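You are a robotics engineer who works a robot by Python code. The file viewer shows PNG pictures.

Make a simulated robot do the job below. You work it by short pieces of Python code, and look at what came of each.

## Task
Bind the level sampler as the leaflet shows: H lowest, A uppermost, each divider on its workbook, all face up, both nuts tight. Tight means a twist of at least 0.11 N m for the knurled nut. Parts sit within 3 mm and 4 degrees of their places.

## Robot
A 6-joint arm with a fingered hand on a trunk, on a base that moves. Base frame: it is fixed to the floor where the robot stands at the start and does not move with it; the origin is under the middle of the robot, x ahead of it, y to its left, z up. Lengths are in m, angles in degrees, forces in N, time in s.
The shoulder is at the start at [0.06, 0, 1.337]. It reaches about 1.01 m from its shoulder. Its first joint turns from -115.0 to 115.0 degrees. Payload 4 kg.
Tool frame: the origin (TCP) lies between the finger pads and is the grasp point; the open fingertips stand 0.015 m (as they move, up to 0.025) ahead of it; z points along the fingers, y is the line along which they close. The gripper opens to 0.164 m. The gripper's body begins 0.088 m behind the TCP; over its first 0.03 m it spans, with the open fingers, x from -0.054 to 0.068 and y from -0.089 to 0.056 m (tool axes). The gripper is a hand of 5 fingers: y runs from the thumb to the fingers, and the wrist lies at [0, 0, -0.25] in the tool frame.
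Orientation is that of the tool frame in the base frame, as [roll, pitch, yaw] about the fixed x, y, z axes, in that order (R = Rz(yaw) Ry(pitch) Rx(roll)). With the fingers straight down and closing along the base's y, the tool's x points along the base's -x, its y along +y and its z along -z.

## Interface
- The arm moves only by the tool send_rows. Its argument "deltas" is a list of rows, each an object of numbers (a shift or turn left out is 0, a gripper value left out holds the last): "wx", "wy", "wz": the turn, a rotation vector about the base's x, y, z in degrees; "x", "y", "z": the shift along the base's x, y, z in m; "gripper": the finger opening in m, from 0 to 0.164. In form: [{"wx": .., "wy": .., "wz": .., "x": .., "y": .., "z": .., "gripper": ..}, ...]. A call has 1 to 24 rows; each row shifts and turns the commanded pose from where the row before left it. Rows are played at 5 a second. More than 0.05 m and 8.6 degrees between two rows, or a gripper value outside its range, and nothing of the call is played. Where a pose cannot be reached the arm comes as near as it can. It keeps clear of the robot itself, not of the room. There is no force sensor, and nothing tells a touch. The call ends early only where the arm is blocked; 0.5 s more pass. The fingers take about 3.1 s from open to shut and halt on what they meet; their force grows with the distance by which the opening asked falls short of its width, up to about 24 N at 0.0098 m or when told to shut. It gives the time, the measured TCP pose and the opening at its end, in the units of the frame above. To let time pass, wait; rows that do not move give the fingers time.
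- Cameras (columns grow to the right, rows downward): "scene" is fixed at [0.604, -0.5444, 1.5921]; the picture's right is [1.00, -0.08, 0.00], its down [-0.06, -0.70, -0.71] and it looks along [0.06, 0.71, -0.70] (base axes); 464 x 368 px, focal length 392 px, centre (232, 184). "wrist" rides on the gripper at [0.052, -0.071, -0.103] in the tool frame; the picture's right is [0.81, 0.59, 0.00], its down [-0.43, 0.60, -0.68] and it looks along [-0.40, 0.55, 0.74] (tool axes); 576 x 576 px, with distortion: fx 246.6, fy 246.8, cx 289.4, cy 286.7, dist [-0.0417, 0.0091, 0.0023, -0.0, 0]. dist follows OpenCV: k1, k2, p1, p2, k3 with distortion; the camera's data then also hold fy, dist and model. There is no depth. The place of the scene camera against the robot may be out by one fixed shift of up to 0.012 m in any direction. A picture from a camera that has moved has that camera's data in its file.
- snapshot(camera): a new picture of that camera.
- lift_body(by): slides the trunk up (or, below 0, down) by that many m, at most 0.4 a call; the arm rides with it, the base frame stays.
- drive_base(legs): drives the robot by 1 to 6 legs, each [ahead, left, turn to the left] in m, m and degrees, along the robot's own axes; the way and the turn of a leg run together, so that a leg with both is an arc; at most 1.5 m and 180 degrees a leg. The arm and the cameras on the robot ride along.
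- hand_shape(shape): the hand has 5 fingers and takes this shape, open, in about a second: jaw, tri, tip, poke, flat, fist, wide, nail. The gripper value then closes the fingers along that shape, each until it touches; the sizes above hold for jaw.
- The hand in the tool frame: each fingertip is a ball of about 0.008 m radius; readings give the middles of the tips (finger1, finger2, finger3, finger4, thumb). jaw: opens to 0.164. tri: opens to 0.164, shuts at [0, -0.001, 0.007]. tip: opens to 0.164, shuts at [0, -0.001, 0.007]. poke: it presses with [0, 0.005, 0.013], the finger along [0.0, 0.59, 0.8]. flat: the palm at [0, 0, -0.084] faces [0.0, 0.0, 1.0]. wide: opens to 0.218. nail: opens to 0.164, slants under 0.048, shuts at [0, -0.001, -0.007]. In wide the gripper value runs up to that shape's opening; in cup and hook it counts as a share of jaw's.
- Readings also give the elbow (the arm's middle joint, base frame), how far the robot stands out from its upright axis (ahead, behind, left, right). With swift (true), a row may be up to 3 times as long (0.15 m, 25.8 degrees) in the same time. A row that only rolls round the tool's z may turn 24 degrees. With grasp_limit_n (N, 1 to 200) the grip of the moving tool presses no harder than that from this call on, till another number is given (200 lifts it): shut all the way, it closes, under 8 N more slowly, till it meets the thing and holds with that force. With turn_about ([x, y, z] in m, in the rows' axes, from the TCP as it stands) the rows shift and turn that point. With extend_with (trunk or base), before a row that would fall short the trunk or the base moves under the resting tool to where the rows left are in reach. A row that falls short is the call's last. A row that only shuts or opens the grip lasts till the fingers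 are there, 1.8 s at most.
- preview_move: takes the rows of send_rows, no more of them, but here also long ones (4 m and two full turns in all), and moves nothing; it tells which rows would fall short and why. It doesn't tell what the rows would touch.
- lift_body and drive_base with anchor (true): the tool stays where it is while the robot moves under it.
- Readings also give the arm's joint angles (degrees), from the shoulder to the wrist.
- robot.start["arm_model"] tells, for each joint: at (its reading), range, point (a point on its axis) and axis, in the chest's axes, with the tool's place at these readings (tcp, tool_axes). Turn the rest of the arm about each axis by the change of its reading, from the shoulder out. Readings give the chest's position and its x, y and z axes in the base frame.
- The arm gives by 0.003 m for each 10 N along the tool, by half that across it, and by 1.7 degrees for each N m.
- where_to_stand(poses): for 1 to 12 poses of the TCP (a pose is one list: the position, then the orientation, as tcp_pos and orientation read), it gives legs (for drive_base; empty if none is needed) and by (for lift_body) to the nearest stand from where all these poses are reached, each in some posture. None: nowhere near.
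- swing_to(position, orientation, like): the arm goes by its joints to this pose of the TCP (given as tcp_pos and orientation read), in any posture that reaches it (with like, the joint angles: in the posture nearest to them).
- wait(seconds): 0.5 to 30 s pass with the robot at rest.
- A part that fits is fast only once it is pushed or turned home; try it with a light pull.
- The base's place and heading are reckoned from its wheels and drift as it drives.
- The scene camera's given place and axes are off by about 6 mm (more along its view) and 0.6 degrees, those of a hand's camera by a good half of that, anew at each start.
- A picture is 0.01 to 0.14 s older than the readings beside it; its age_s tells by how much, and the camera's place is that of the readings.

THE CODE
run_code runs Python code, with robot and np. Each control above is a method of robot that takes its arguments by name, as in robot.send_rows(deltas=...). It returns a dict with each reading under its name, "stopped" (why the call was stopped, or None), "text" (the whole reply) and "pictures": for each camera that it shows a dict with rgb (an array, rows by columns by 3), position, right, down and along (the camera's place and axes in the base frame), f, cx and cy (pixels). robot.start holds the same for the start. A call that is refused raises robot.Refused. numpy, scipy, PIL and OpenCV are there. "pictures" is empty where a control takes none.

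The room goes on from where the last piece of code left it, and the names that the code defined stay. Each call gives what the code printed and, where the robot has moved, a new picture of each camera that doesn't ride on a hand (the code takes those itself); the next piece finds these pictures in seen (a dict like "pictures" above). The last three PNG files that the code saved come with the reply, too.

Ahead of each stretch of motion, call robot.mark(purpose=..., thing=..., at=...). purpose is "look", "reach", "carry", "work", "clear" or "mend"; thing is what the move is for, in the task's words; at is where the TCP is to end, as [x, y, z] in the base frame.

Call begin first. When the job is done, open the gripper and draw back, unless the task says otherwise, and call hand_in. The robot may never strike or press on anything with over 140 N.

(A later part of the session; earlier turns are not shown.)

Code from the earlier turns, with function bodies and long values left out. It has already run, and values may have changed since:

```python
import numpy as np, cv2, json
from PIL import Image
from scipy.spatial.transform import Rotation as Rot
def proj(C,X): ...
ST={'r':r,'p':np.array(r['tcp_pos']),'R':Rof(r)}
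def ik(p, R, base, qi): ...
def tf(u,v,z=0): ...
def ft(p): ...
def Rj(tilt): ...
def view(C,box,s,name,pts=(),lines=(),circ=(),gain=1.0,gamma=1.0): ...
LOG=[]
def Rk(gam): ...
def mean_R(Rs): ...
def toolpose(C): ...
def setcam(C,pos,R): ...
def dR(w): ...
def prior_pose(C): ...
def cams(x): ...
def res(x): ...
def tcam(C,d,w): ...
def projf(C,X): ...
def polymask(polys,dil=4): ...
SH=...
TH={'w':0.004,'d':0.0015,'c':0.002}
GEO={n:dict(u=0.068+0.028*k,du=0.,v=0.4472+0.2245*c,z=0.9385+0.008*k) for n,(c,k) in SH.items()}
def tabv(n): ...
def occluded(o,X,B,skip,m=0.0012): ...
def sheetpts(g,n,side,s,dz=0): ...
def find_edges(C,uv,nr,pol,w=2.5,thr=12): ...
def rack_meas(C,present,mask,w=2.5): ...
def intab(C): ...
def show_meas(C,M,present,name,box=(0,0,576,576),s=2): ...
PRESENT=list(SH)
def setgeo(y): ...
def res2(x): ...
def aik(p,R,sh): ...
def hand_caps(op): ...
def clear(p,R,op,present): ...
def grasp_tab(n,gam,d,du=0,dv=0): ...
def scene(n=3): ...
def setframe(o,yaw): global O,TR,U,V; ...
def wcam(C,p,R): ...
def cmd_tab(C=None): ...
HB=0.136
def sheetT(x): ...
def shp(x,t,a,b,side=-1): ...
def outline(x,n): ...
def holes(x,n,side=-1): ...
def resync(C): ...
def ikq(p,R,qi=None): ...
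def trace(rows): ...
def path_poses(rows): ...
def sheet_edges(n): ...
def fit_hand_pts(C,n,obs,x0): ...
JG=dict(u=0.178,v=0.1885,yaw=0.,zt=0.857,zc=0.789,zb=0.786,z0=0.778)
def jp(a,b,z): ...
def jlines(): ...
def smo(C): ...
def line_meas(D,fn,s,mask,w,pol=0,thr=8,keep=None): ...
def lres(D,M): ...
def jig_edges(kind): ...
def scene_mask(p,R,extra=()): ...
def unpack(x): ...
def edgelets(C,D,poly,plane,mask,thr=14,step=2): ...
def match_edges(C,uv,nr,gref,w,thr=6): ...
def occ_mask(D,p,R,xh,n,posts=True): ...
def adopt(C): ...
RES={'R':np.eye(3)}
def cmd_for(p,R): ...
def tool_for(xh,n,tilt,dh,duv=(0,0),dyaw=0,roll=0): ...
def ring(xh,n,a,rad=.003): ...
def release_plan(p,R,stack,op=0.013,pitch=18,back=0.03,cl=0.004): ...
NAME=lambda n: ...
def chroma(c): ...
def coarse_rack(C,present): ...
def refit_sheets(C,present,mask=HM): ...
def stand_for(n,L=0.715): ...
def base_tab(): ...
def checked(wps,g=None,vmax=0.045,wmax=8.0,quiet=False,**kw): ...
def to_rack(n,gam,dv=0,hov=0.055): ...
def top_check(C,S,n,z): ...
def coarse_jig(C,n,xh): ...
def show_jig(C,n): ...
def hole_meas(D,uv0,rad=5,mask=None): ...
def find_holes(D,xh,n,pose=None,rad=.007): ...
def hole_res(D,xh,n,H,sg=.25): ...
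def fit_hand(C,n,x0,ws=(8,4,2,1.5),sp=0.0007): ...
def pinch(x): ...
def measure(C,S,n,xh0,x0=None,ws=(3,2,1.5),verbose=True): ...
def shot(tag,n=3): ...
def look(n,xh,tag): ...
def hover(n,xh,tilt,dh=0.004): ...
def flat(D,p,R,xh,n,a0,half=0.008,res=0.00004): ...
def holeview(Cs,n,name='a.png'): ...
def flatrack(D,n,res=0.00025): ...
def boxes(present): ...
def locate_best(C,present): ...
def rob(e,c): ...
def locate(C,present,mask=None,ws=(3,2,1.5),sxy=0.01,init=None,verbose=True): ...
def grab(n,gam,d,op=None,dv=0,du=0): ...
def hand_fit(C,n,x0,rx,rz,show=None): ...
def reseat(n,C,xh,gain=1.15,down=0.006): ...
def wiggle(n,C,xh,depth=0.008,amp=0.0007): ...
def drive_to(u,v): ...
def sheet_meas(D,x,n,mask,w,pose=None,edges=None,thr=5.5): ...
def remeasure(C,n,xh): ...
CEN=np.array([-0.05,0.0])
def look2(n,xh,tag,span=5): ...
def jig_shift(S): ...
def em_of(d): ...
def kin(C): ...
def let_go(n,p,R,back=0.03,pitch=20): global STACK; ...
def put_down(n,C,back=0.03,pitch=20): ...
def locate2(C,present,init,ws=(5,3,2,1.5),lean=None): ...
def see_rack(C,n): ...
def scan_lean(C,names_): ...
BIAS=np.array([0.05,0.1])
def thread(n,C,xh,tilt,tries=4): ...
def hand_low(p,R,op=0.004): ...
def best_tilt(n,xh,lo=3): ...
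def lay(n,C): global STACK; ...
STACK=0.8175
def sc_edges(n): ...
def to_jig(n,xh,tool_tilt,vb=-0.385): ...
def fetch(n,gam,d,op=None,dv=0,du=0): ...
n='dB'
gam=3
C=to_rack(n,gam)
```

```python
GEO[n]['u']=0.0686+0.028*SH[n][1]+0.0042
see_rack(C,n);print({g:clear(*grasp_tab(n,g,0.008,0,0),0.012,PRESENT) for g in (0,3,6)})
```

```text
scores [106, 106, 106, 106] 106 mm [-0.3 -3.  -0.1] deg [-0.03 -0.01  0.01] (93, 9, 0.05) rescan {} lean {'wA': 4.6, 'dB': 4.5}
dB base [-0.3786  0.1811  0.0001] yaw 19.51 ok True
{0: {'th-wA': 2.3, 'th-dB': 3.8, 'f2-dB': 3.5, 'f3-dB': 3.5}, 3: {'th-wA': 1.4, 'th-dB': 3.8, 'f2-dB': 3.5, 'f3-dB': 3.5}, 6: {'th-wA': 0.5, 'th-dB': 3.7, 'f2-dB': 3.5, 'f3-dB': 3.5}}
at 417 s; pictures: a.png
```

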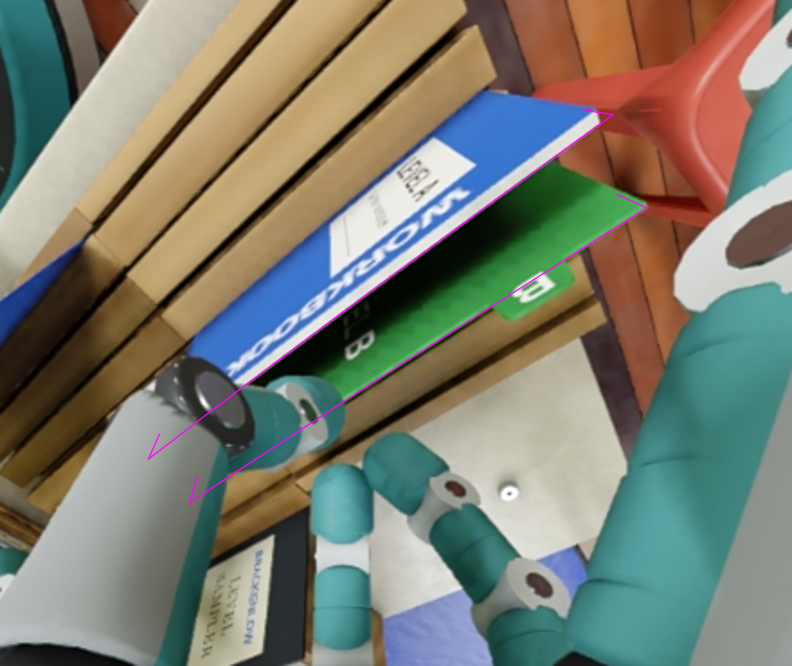

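```python
C_far=C
C,xh=fetch(n,3,0.008,du=0.001)
```

```text
clearance {}
grip 0.0022 [[0.0057, 0.0033, 0.006], [-0.0054, 0.0045, 0.0061], [0.0003, -0.0088, 0.0055]]
in hand mm [ 1.3 -0.9 -2.7] deg [ 4.67 -0.47  0.23] pinch -0.0 {'fore': 18, 'spine': 63, 'top': 14} med 0.14 holes off [(np.float64(0.2), np.float64(-5.0))]
drove [ 0.176 -0.522  0.   ] base [-0.3738 -0.3726] t 425.8
least room on the way 0.03 0.04
in hand mm [9.5 0.2 4.1] deg [-4.44 -3.99 -0.78] pinch -3.6 {'fore': 18, 'spine': 44, 'top': 10} med 0.45 holes off [(np.float64(0.2), np.float64(1.6))]
coarse jig 4162 0.0 0.009 0.0
 fit {'hand': (78, 0.21), 'sc': (47, 0.19), 'em': (372, 0.15)} tool [ 4.4  7.1 -0.2] [1.25 0.76 0.68]
  in hand [ 1.3 -5.9 -5.9] [-5.3 -1.2 -0.1] tilt 13.0 roll -0.9 holes-tips mm [[-0.12, -39.96, 1.73], [-0.17, -37.18, 0.51]]
tilt 9.5
 fit {'hand': (84, 0.13), 'sc': (97, 0.18), 'em': (291, 0.2)} tool [ 2.9 -4.7  1.2] [ 1.44  0.94 -0.16]
  in hand [-1.4 -3.7 -4.2] [-5.7 -1.7 -2.6] tilt 9.8 roll 2.3 holes-tips mm [[-0.28, -3.5, 1.03], [-0.35, -2.65, 4.2]]
 fit {'hand': (23, 0.06), 'sc': (35, 0.12), 'em': (226, 0.17)} tool [-2.3  4.   1.1] [1.2  0.34 0.01]
  in hand [-2.4 -3.4 -7.1] [-4.3 -0.9 -4.4] tilt 8.7 roll 2.4 holes-tips mm [[-1.23, 1.55, 5.07], [-1.3, 0.79, 8.47]]
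 fit {'hand': (23, 0.25), 'sc': (35, 0.23), 'em': (244, 0.19)} tool [ 0.8 -0.3 -0.7] [1.36 0.61 0.02]
  in hand [-2.6 -3.4 -7.4] [-4.2 -0.8 -4.9] tilt 9.2 roll 0.3 holes-tips mm [[0.5, -0.18, 2.42], [0.5, -0.2, 2.8]]
 fit {'hand': (40, 0.75), 'sc': (87, 0.09), 'em': (264, 0.14)} tool [-0.8  0.2 -1.1] [ 1.52  0.88 -0.06]
  in hand [-4.2  1.8  1.6] [-1.7 -0.  -7.3] tilt 6.5 roll 2.5 holes-tips mm [[-0.14, 10.25, -6.28], [-0.23, 9.16, -2.82]]
threaded True
at 436 s; pictures: scene, b.png, a.png
```

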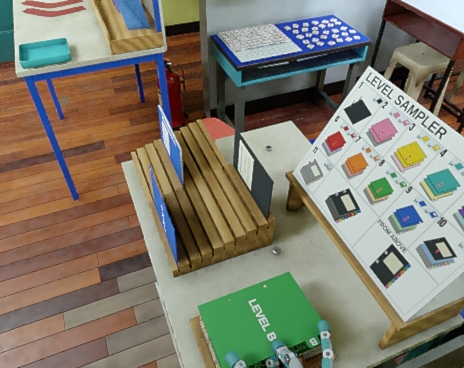

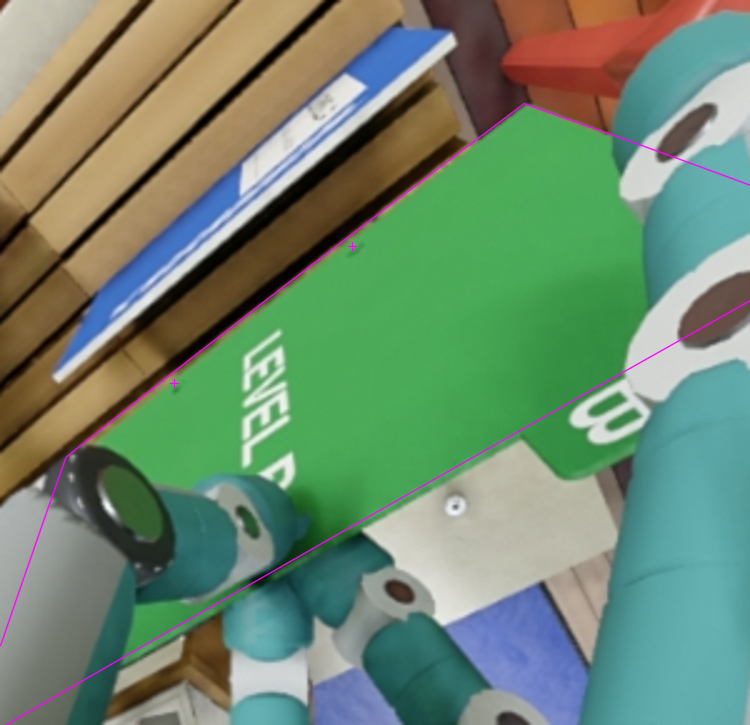

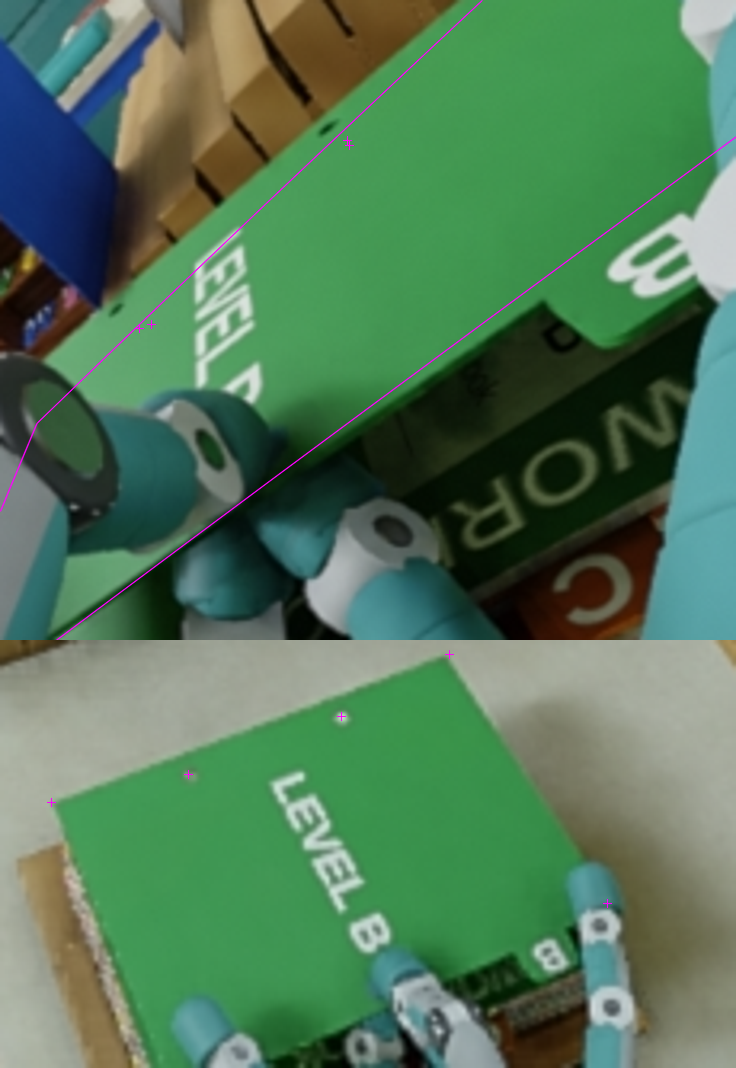

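```python
ims=[view(LOG[i],(190,100,490,340),2.4,None) for i in (135,136,137,139)]
Image.fromarray(np.vstack([np.hstack(ims[:2]),np.hstack(ims[2:])])).save('a.png')
ims=[view(LOG[i]['S'],(185,258,357,368),4.2,None) for i in (135,136,137,139)]
Image.fromarray(np.vstack([np.hstack(ims[:2]),np.hstack(ims[2:])])).save('b.png')
for i in range(132,140): print(LOG[i]['tag'],LOG[i]['r']['opening'],np.round(np.array(LOG[i]['r']['fingertips'])*1e3,1).tolist())
```

```text
rack dB 0.0119 [[113.1, -35.7, -11.4], [8.1, 12.5, 7.3], [-9.0, 10.2, 5.8], [-111.7, -35.9, -11.1], [-0.4, -13.7, 6.4]]
lift dB 0.0026 [[89.0, -28.8, 5.6], [4.1, 3.5, 6.7], [-5.4, 4.5, 6.1], [-88.9, -29.3, 5.4], [-0.3, -7.2, 4.5]]
stand dB 0.0026 [[89.0, -28.8, 5.6], [4.1, 3.5, 6.7], [-4.9, 4.6, 4.7], [-88.9, -29.3, 5.4], [-0.3, -7.2, 4.5]]
pre dB 0.0017 [[89.0, -28.8, 5.6], [4.9, 2.8, 6.0], [-5.3, 2.8, 5.4], [-88.9, -29.3, 5.4], [-0.3, -9.1, 6.6]]
hover dB 0.002 [[89.0, -28.8, 5.6], [5.6, 2.7, 6.1], [-5.3, 2.8, 5.4], [-88.9, -29.3, 5.4], [-0.3, -9.1, 6.6]]
fine dB 0.002 [[89.0, -28.8, 5.6], [5.0, 2.1, 4.8], [-3.5, 2.2, 3.6], [-88.9, -29.3, 5.4], [-0.2, -7.8, 4.7]]
fine dB 0.002 [[89.0, -28.8, 5.6], [5.0, 2.1, 4.8], [-3.5, 2.2, 3.6], [-88.9, -29.3, 5.4], [-0.2, -7.8, 4.7]]
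on dB 0.002 [[89.0, -28.8, 5.6], [5.0, 2.1, 4.8], [-3.5, 2.2, 3.6], [-88.9, -29.3, 5.4], [-0.2, -7.8, 4.7]]
at 436 s; pictures: a.png, b.png
```

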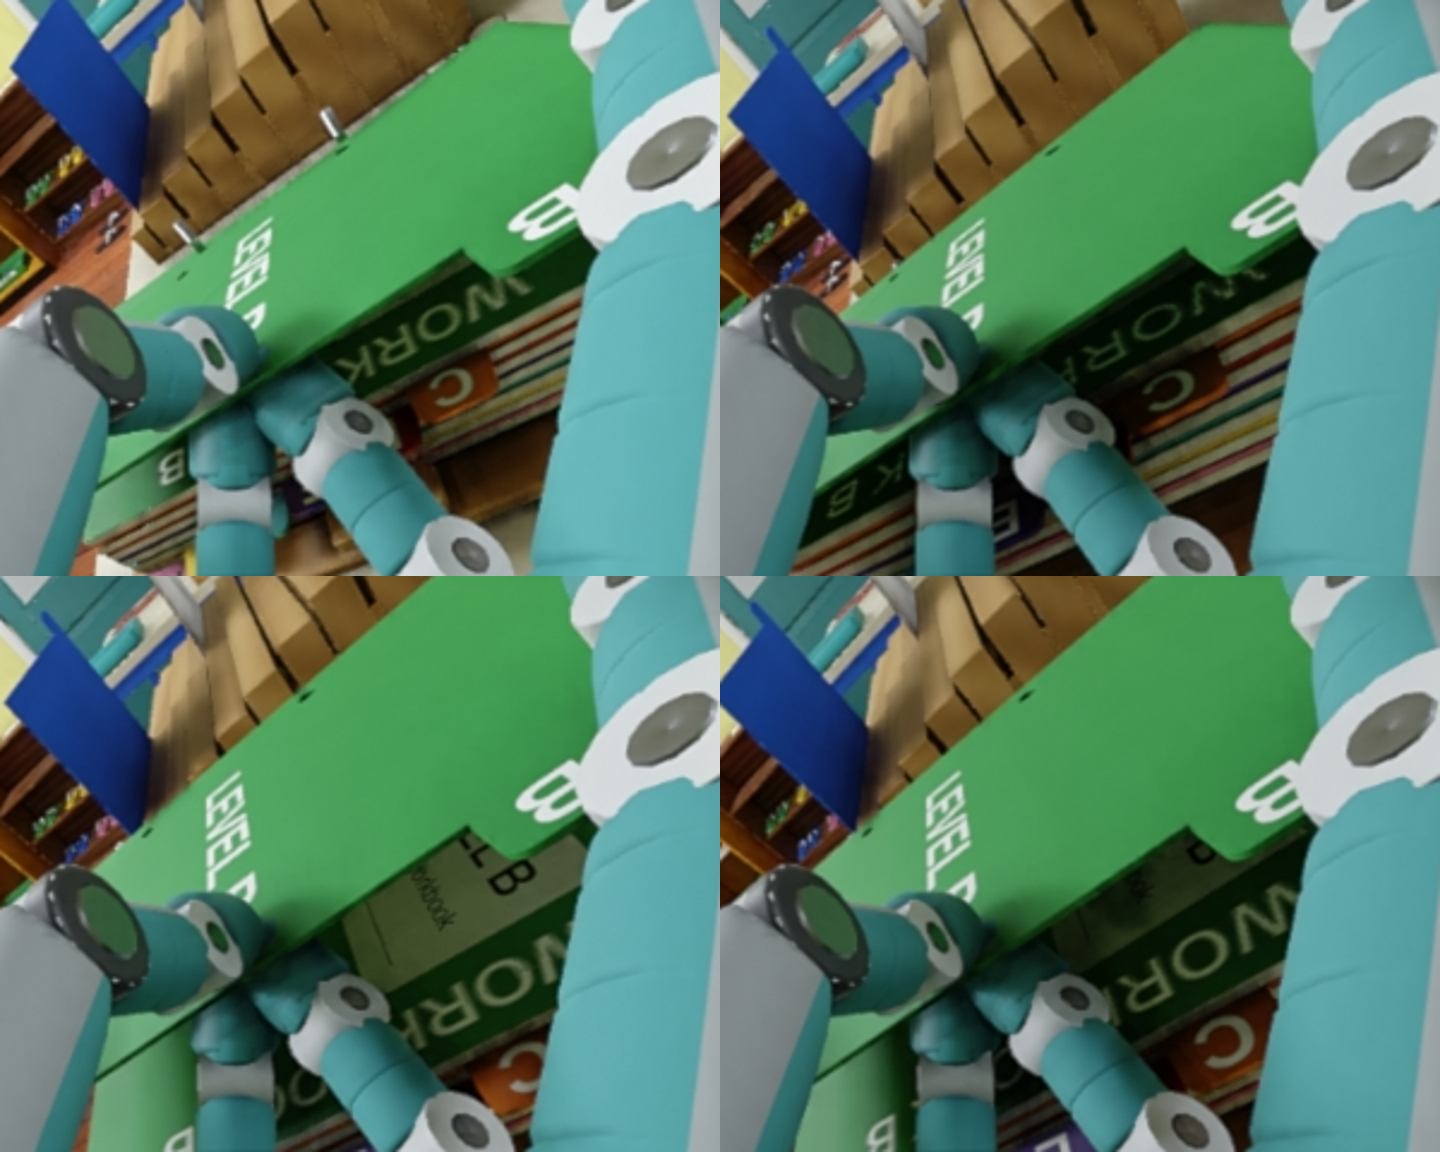

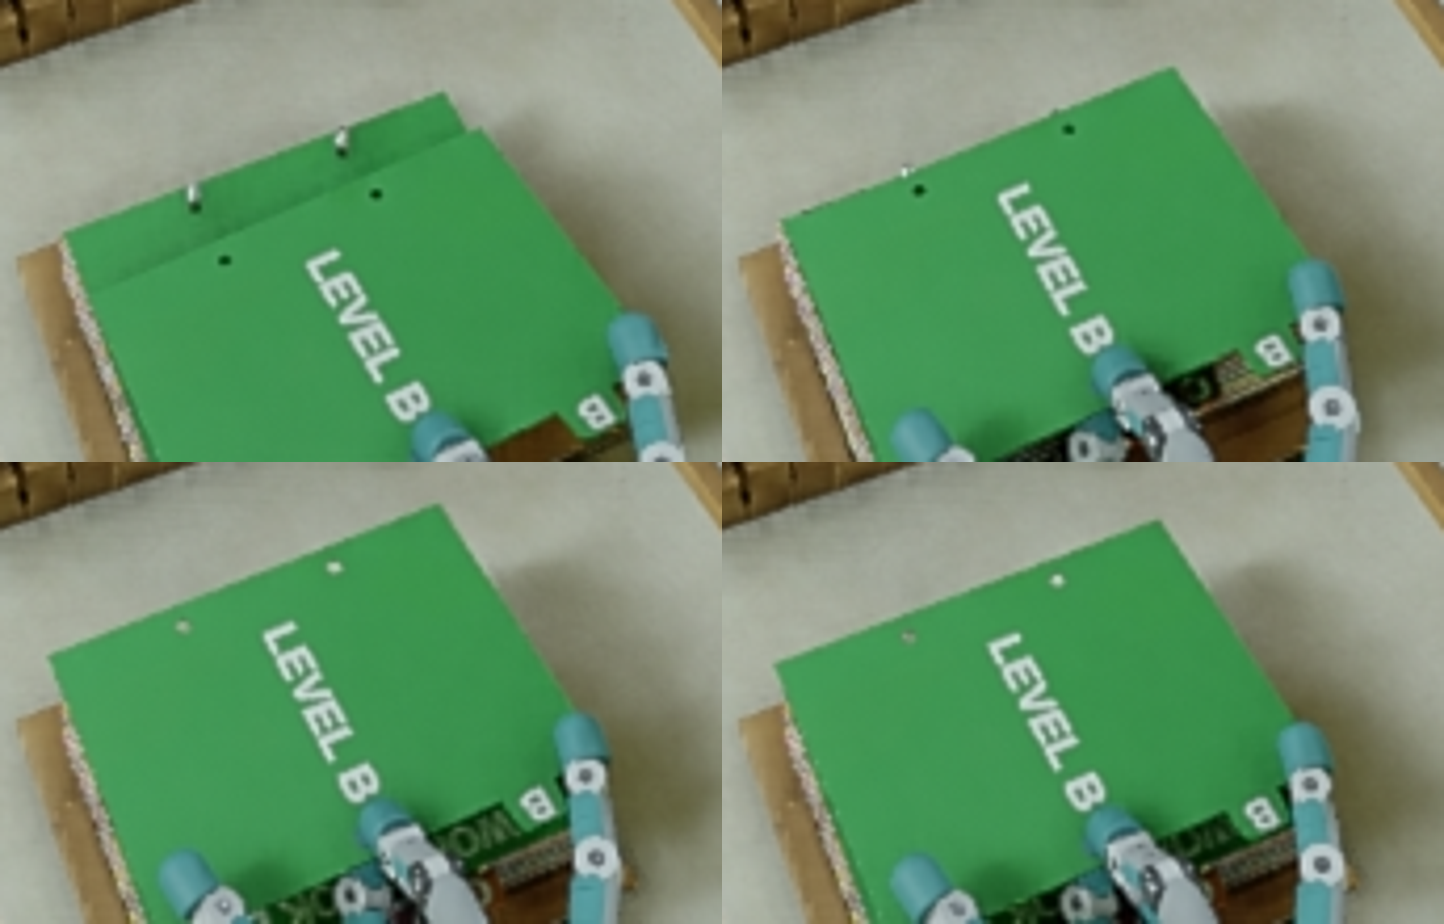

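```python
C=LOG[139]
x0=np.r_[np.array([0,-0.5,-2.7])/1e3,np.radians([1.5,-0.5,0])]
xh=hand_fit(C,n,x0,rx=np.arange(-6,10,1.),rz=np.arange(-6,6.1,1.5),show='b.png')
p,R,xh=measure(C,C['S'],n,xh,np.r_[0,0,0,-Rot.from_matrix(RES['R']).as_rotvec()]);show_jig(C,n)
p,R,xh=measure(C,C['S'],n,xh,C['x']);show_jig(C,n)
```

```text
in hand mm [-0.1 -1.6 -3.5] deg [ 1.06 -2.88 -3.08] pinch -1.1 {'fore': 18, 'spine': 56, 'top': 18} med 0.06 holes off [(np.float64(0.3), np.float64(-0.5)), (np.float64(-0.1), np.float64(-0.4))]
 fit {'hand': (96, 0.13), 'sc': (98, 0.09), 'em': (245, 0.16)} tool [-0.2 -0.1 -0.4] [ 1.66  0.94 -0.03]
  in hand [-0.2 -2.3 -4.9] [ 0.9 -2.9 -3. ] tilt 3.7 roll -2.0 holes-tips mm [[-2.74, 2.79, 7.5], [-2.82, 5.06, 4.66]]
 fit {'hand': (95, 0.13), 'sc': (98, 0.09), 'em': (245, 0.16)} tool [-0.2 -0.1 -0.4] [ 1.65  0.94 -0.03]
  in hand [-0.2 -2.3 -4.9] [ 0.9 -2.9 -3. ] tilt 3.7 roll -2.0 holes-tips mm [[-2.75, 2.77, 7.52], [-2.83, 5.03, 4.7]]
at 436 s; pictures: b.png, a.png
```

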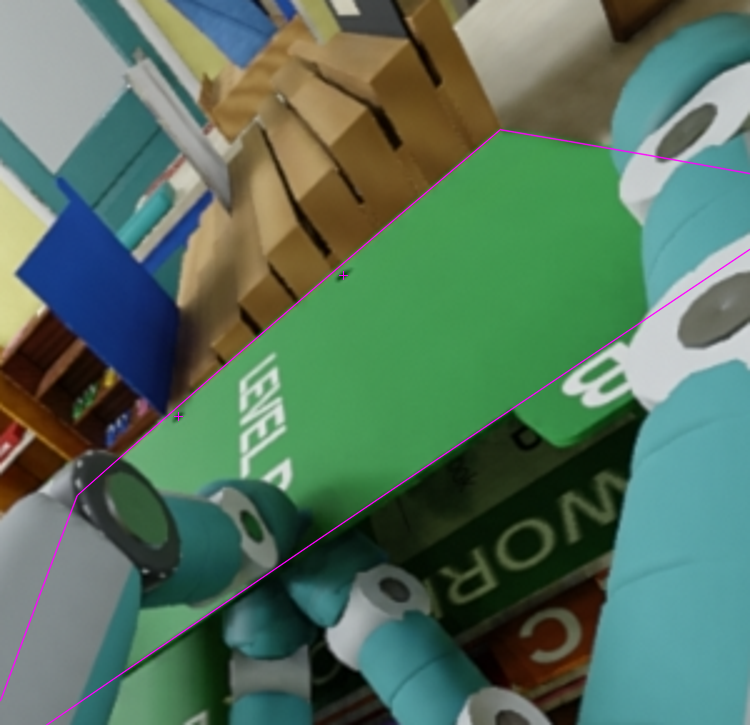

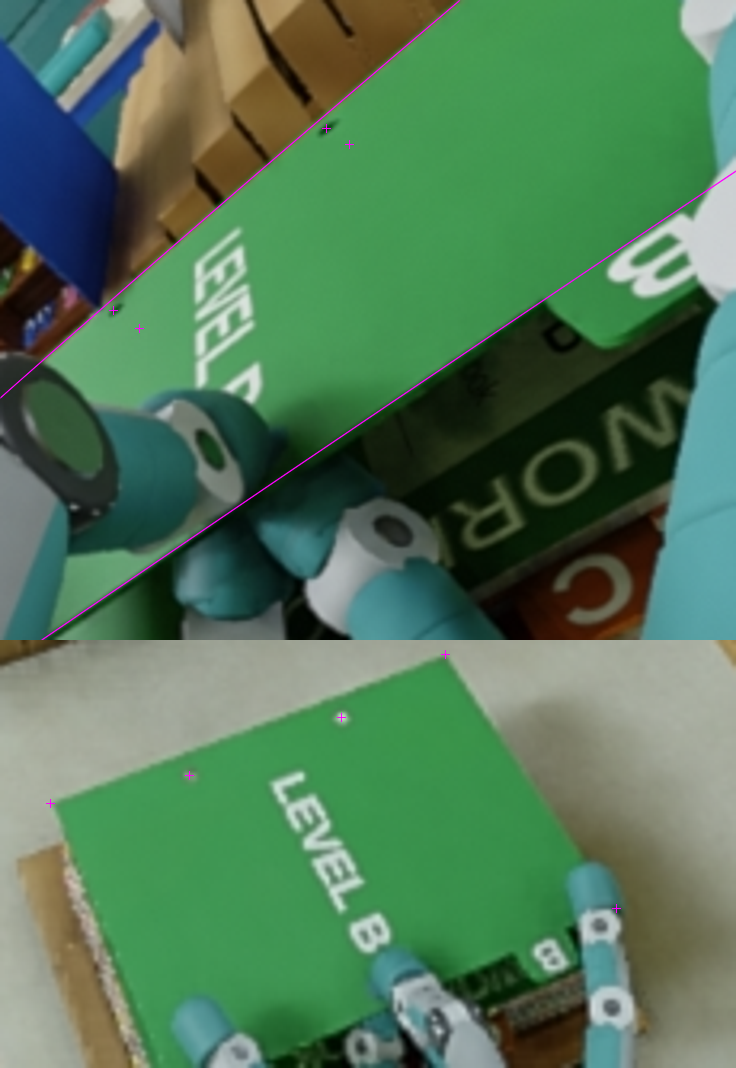

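```python
adopt(C)
A=LOG[131]['S']['rgb'].astype(np.float32);B=C['S']['rgb'].astype(np.float32)
def shift(A,B,box):
    x0,y0,x1,y1=box;a=A[y0:y1,x0:x1].mean(2);b=B[y0:y1,x0:x1].mean(2);w=np.eye(2,3,dtype=np.float32)
    cc,w=cv2.findTransformECC(a,b,w,cv2.MOTION_TRANSLATION,(3,100,1e-6),None,1);return np.round(w[:,2],2),round(cc,3)
print(shift(A,B,(183,312,199,345)),shift(A,B,(165,235,200,280)),shift(A,B,(370,310,420,355)))
print(best_tilt(n,xh))
```

```text
(array([-0.05, -0.01], dtype=float32), 0.996) (array([-0.01, -0.01], dtype=float32), 0.999) (array([-0.08,  0.04], dtype=float32), 0.974)
7.0
at 436 s; pictures: none, as the robot has not moved
```

```python
for tl in (3,4,5,6,7,8):
    print(tl,{k:round(v*1e3,1) for k,v in hand_low(*tool_for(xh,n,tl,-0.007)).items()},np.round(ikq(*cmd_for(*tool_for(xh,n,tl,0.004)))[0],1),np.round(ikq(*cmd_for(*tool_for(xh,n,tl,0.007,(0,-0.026))))[0][5],1))
print(ST['r'].keys(), ST['r'].get('joints'))
```

```text
3 {'table': np.float64(29.3), 'board': np.float64(26.8), 'fence': np.float64(23.6), 'stack': np.float64(-4.0), 'dF': np.float64(10.7), 'dE': np.float64(5.1), 'dD': np.float64(-1.1), 'dC': np.float64(2.0)} [-40.5  96.6   0.   64.4 112.9  76.6  19.4] 78.0
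4 {'table': np.float64(32.6), 'board': np.float64(29.7), 'fence': np.float64(26.4), 'stack': np.float64(-1.7), 'dF': np.float64(13.3), 'dE': np.float64(7.7), 'dD': np.float64(1.5), 'dC': np.float64(2.7)} [-40.5  95.4   0.   65.8 112.7  75.7  19.2] 77.1
5 {'table': np.float64(35.7), 'board': np.float64(32.7), 'fence': np.float64(29.2), 'stack': np.float64(0.5), 'dF': np.float64(16.0), 'dE': np.float64(10.4), 'dD': np.float64(4.1), 'dC': np.float64(3.8)} [-40.6  94.2   0.   67.2 112.6  74.8  19. ] 76.1
6 {'table': np.float64(38.8), 'board': np.float64(35.6), 'fence': np.float64(32.0), 'stack': np.float64(2.7), 'dF': np.float64(18.7), 'dE': np.float64(13.0), 'dD': np.float64(6.8), 'dC': np.float64(5.2)} [-40.7  93.1   0.   68.5 112.4  73.8  18.9] 75.2
7 {'table': np.float64(41.9), 'board': np.float64(38.5), 'fence': np.float64(34.8), 'stack': np.float64(5.0), 'dF': np.float64(21.4), 'dE': np.float64(15.7), 'dD': np.float64(9.4), 'dC': np.float64(7.0)} [-40.8  92.    0.   69.8 112.2  72.9  18.8] 74.2
8 {'table': np.float64(45.0), 'board': np.float64(41.4), 'fence': np.float64(37.6), 'stack': np.float64(7.3), 'dF': np.float64(24.1), 'dE': np.float64(18.4), 'dD': np.float64(12.0), 'dC': np.float64(9.0)} [-40.9  90.9   0.   71.  112.1  71.9  18.7] 73.3
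dict_keys(['stopped', 'text', 'time_s', 'tcp_pos', 'orientation', 'opening', 'shape', 'fingertips', 'joint angles', 'elbow', "joints allow a turn about the tool's z of", 'trunk travel left (down, up)', 'robot x, y, heading', 'stands out', 'chest position', 'chest axes', 'pictures']) None
at 436 s; pictures: none, as the robot has not moved
```

```python
robot.mark(purpose='carry',thing=NAME(n),at=tf(0.177,0.057,0.87).tolist())
checked([cmd_for(*tool_for(xh,n,6,0.0035))],vmax=0.004,wmax=1,quiet=True);C,xh=look(n,xh,'fine '+n);show_jig(C,n)
```

```text
fit {'hand': (95, 0.12), 'sc': (97, 0.07), 'em': (270, 0.13)} tool [-0.3  0.4  0.2] [1.59 0.89 0.11]
  in hand [-0.1 -2.4 -5.1] [ 0.9 -2.9 -3. ] tilt 6.1 roll 0.0 holes-tips mm [[-0.48, 0.17, 4.16], [-0.48, 0.32, 4.17]]
at 438 s; pictures: scene, a.png
```

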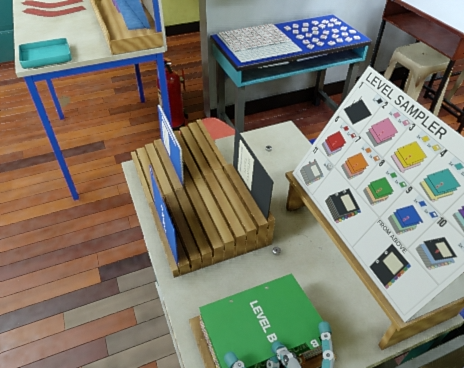

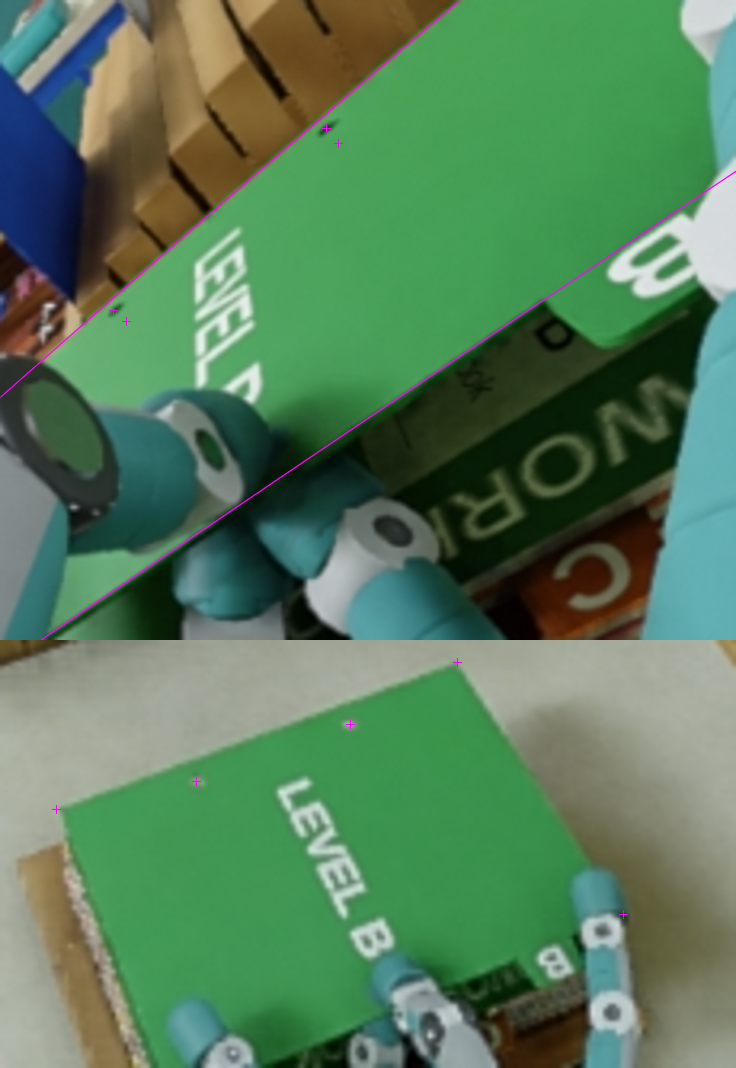

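```python
C,xh=thread(n,C,xh,6,tries=2);show_jig(C,n)
```

```text
fit {'hand': (94, 0.15), 'sc': (97, 0.09), 'em': (271, 0.15)} tool [ 0.2 -0.4  0.5] [ 1.86  1.01 -0.01]
  in hand [ 0.3 -2.5 -5.2] [ 1.9 -3.2 -2.3] tilt 4.7 roll -0.8 holes-tips mm [[0.0, -0.29, 0.29], [-0.0, 0.04, -0.83]]
  caught: shift [-0.05  0.13] turn -0.24
 fit {'hand': (94, 0.11), 'sc': (98, 0.08), 'em': (263, 0.13)} tool [0.6 0.1 0.1] [1.85 1.   0.29]
  in hand [ 0.  -2.4 -5.5] [ 3.  -3.1 -1.9] tilt 3.7 roll -1.1 holes-tips mm [[-0.13, -0.09, 0.63], [-0.14, 0.1, -0.89]]
  caught: shift [ 0.09 -0.01] turn -0.13
 fit {'hand': (94, 0.07), 'sc': (97, 0.11), 'em': (263, 0.13)} tool [-0.4 -0.5 -0.2] [ 1.9   0.86 -0.18]
  in hand [-0.1 -2.4 -5.5] [ 3.9 -3.3 -1. ] tilt 2.7 roll -1.9 holes-tips mm [[-0.22, -0.16, 0.71], [-0.27, -0.4, -1.94]]
threaded False
at 441 s; pictures: scene, a.png
```

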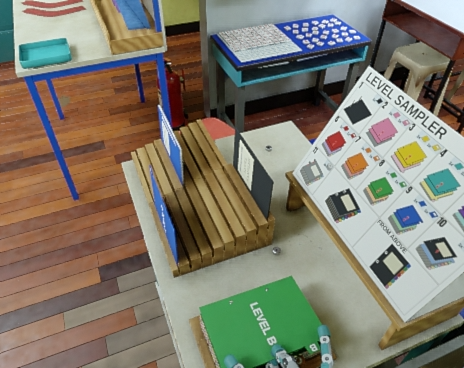

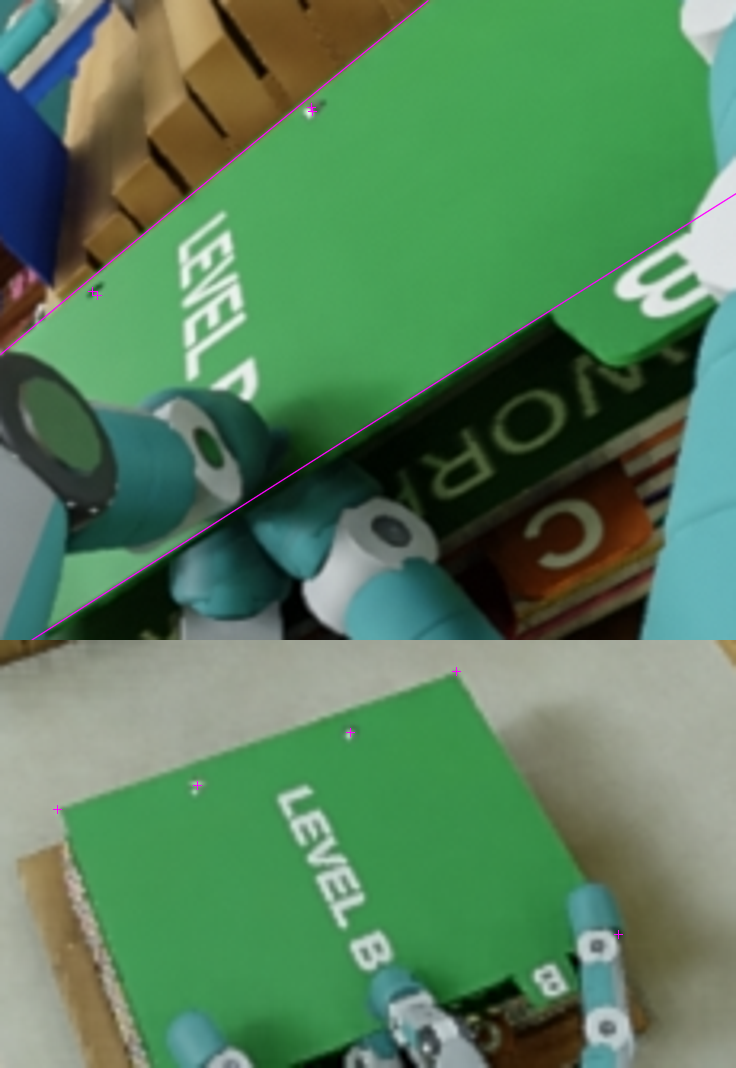

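```python
print(CEN,BIAS)
def zoomholes(C,name='a.png',navg=None):
    p,R=C['pose'];xh=C['xs'];out=[]
    for D,s,r in((C['S'],22,8),(wcam(C,p,R),16,11)):
        row=[]
        for i in(0,1):
            X=jp([-.04,.04],0,JG['zt'])[i];c=np.round(proj(D,X[None])[0]).astype(int)
            t=np.linspace(0,2*np.pi,25);tip=X+0.0024*np.stack([np.cos(t),np.sin(t),0*t],1)
            hl=p+shp(xh,TH[n[0]],[-.04,.04][i]+.003*np.cos(t),HB+.003*np.sin(t))@R.T
            row+=[view(D,(c[0]-r,c[1]-r,c[0]+r,c[1]+r),s,None),view(D,(c[0]-r,c[1]-r,c[0]+r,c[1]+r),s,None,lines=[tip,hl])]
        out.append(np.hstack(row))
    Image.fromarray(np.vstack(out)).save(name)
zoomholes(C)
```

```text
[-0.05  0.  ] [0.05 0.1 ]
at 441 s; pictures: a.png
```

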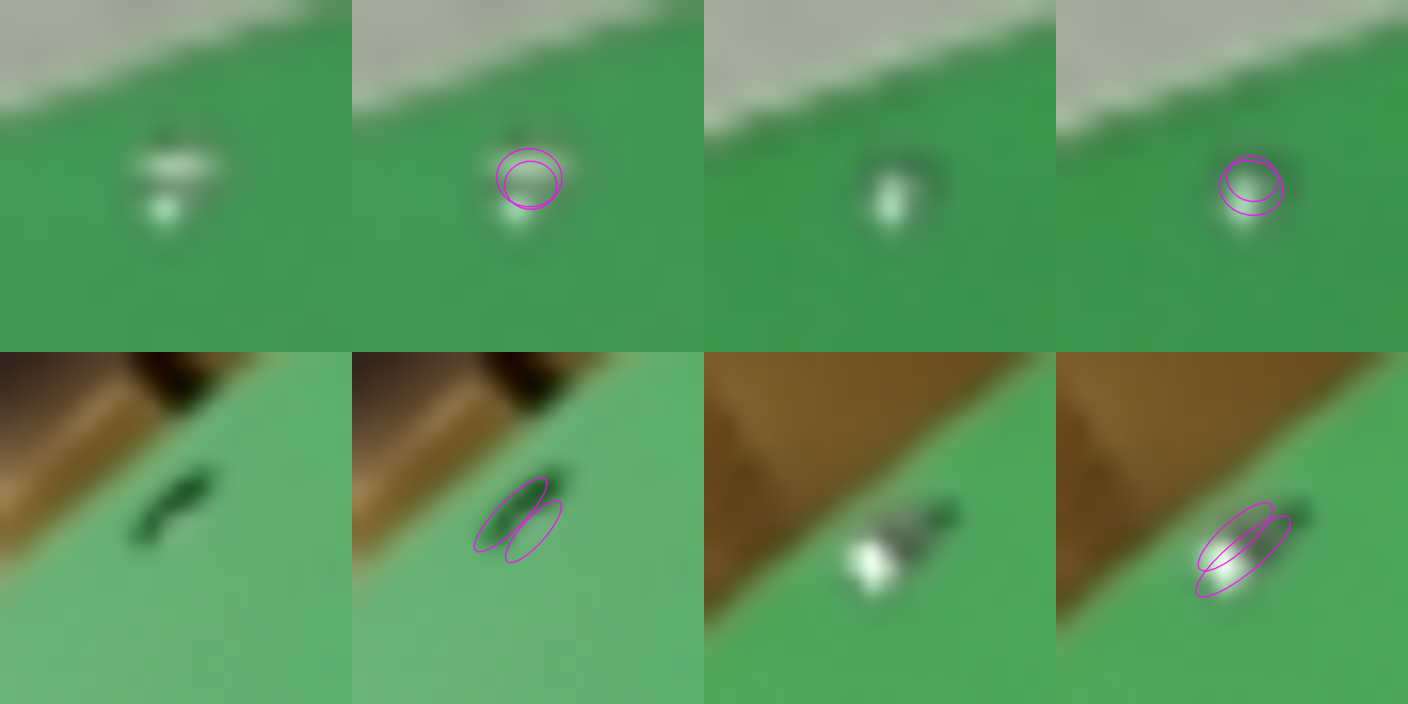

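```python
print([(i,l.get('tag')) for i,l in list(enumerate(LOG))[-26:]])
def zoomrow(C,n):
    p,R=C['pose'];xh=C['xs'];row=[]
    for D,s,r in((C['S'],20,7),(wcam(C,p,R),14,10)):
        for i in(0,1):
            X=jp([-.04,.04],0,JG['zt'])[i];c=np.round(proj(D,X[None])[0]).astype(int)
            t=np.linspace(0,2*np.pi,25);tip=X+0.0024*np.stack([np.cos(t),np.sin(t),0*t],1)
            hl=p+shp(xh,TH[n[0]],[-.04,.04][i]+.003*np.cos(t),HB+.003*np.sin(t))@R.T
            row+=[view(D,(c[0]-r,c[1]-r,c[0]+r,c[1]+r),s,None,lines=[hl])]
    return np.hstack(row)
L=[l for l in LOG if l['tag'] in('on dC','on dD')]+LOG[-3:]
for l in L: print(l['tag'],np.round(l['off'],2).tolist())
Image.fromarray(np.vstack([zoomrow(l,l['tag'][-2:]) for l in L])).save('a.png')
```

```text
[(118, 'stand dC'), (119, 'pre dC'), (120, 'hover dC'), (121, 'fine dC'), (122, 'fine dC'), (123, 'on dC'), (124, 'laid dC'), (125, 'rack wB'), (126, 'lift wB'), (127, 'stand wB'), (128, 'pre wB'), (129, 'hover wB'), (130, 'on wB'), (131, 'laid wB'), (132, 'rack dB'), (133, 'lift dB'), (134, 'stand dB'), (135, 'pre dB'), (136, 'hover dB'), (137, 'fine dB'), (138, 'fine dB'), (139, 'on dB'), (140, 'fine dB'), (141, 'on dB'), (142, 'reseat dB'), (143, 'reseat dB')]
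on dD [[-0.45, 0.1, -4.23], [-0.45, 0.25, -4.36]]
on dC [[-0.42, 0.03, -3.23], [-0.42, 0.18, -3.45]]
on dB [[0.0, -0.29, 0.29], [-0.0, 0.04, -0.83]]
reseat dB [[-0.13, -0.09, 0.63], [-0.14, 0.1, -0.89]]
reseat dB [[-0.22, -0.16, 0.71], [-0.27, -0.4, -1.94]]
at 441 s; pictures: a.png
```

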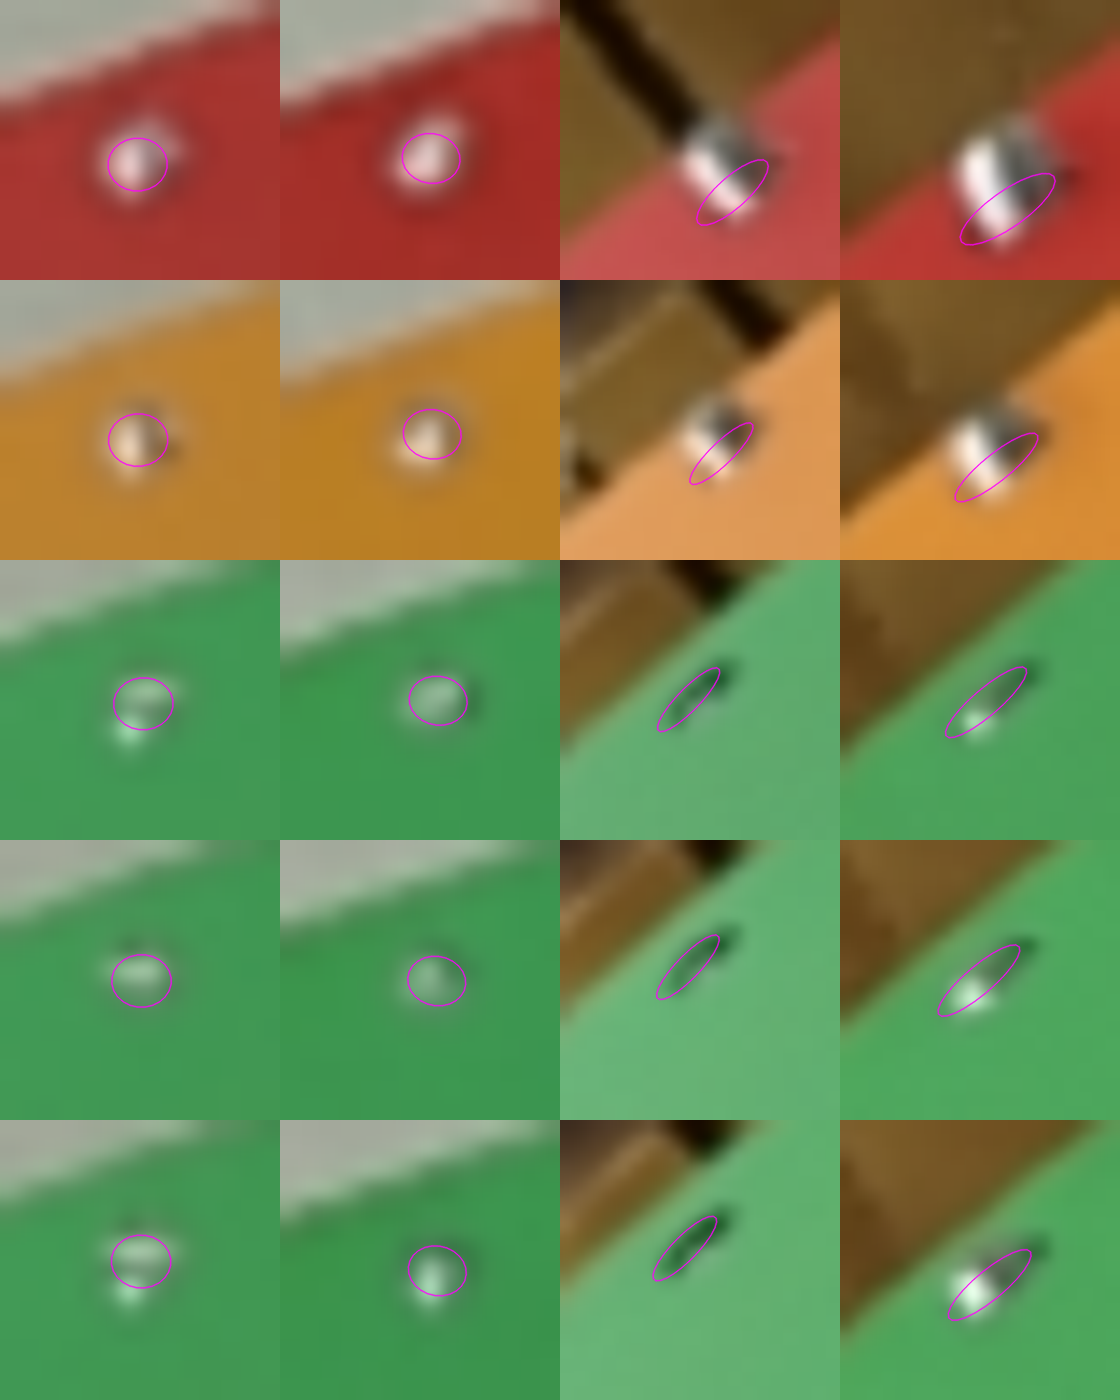

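```python
print({k:round(v*1e3,1) for k,v in hand_low(*C['pose']).items()})
w1=tool_for(xh,n,4.5,0.0002,duv=(-0.00065,0.0),roll=0);w2=tool_for(xh,n,5.5,-0.0055,duv=(-0.0006,0.0))
print({k:round(v*1e3,1) for k,v in hand_low(*w2).items()},(w1[0]-C['pose'][0])*1e3,(w2[0]-w1[0])*1e3)
checked([cmd_for(*w1)+(0.5,),cmd_for(*w2)],vmax=0.002,wmax=0.6,quiet=True)
C,xh=look2(n,xh,'reseat '+n,span=4);C['on']=bool((C['off'][:,2]-1).max()<-2.8);print(C['on']);show_jig(C,n)
Image.fromarray(zoomrow(C,n)).save('b.png')
```

```text
{'table': np.float64(36.6), 'board': np.float64(33.7), 'fence': np.float64(30.1), 'stack': np.float64(1.0), 'dF': np.float64(16.6), 'dE': np.float64(11.0), 'dD': np.float64(4.9), 'dC': np.float64(4.7)}
{'table': np.float64(41.6), 'board': np.float64(37.8), 'fence': np.float64(33.9), 'stack': np.float64(3.3), 'dF': np.float64(19.6), 'dE': np.float64(13.8), 'dD': np.float64(8.6), 'dC': np.float64(6.5)} [-0.1185  0.4899  5.454 ] [ 0.0504  0.1595 -3.4238]
 fit {'hand': (99, 0.14), 'sc': (97, 0.1), 'em': (256, 0.13)} tool [-0.4 -0.6  0. ] [1.85 0.73 0.3 ]
  in hand [ 0.1 -2.5 -5.4] [ 5.8 -3.   0.3] tilt 3.6 roll -1.1 holes-tips mm [[-0.61, 0.05, 0.35], [-0.62, -0.13, -1.17]]
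False
at 444 s; pictures: scene, a.png, b.png
```

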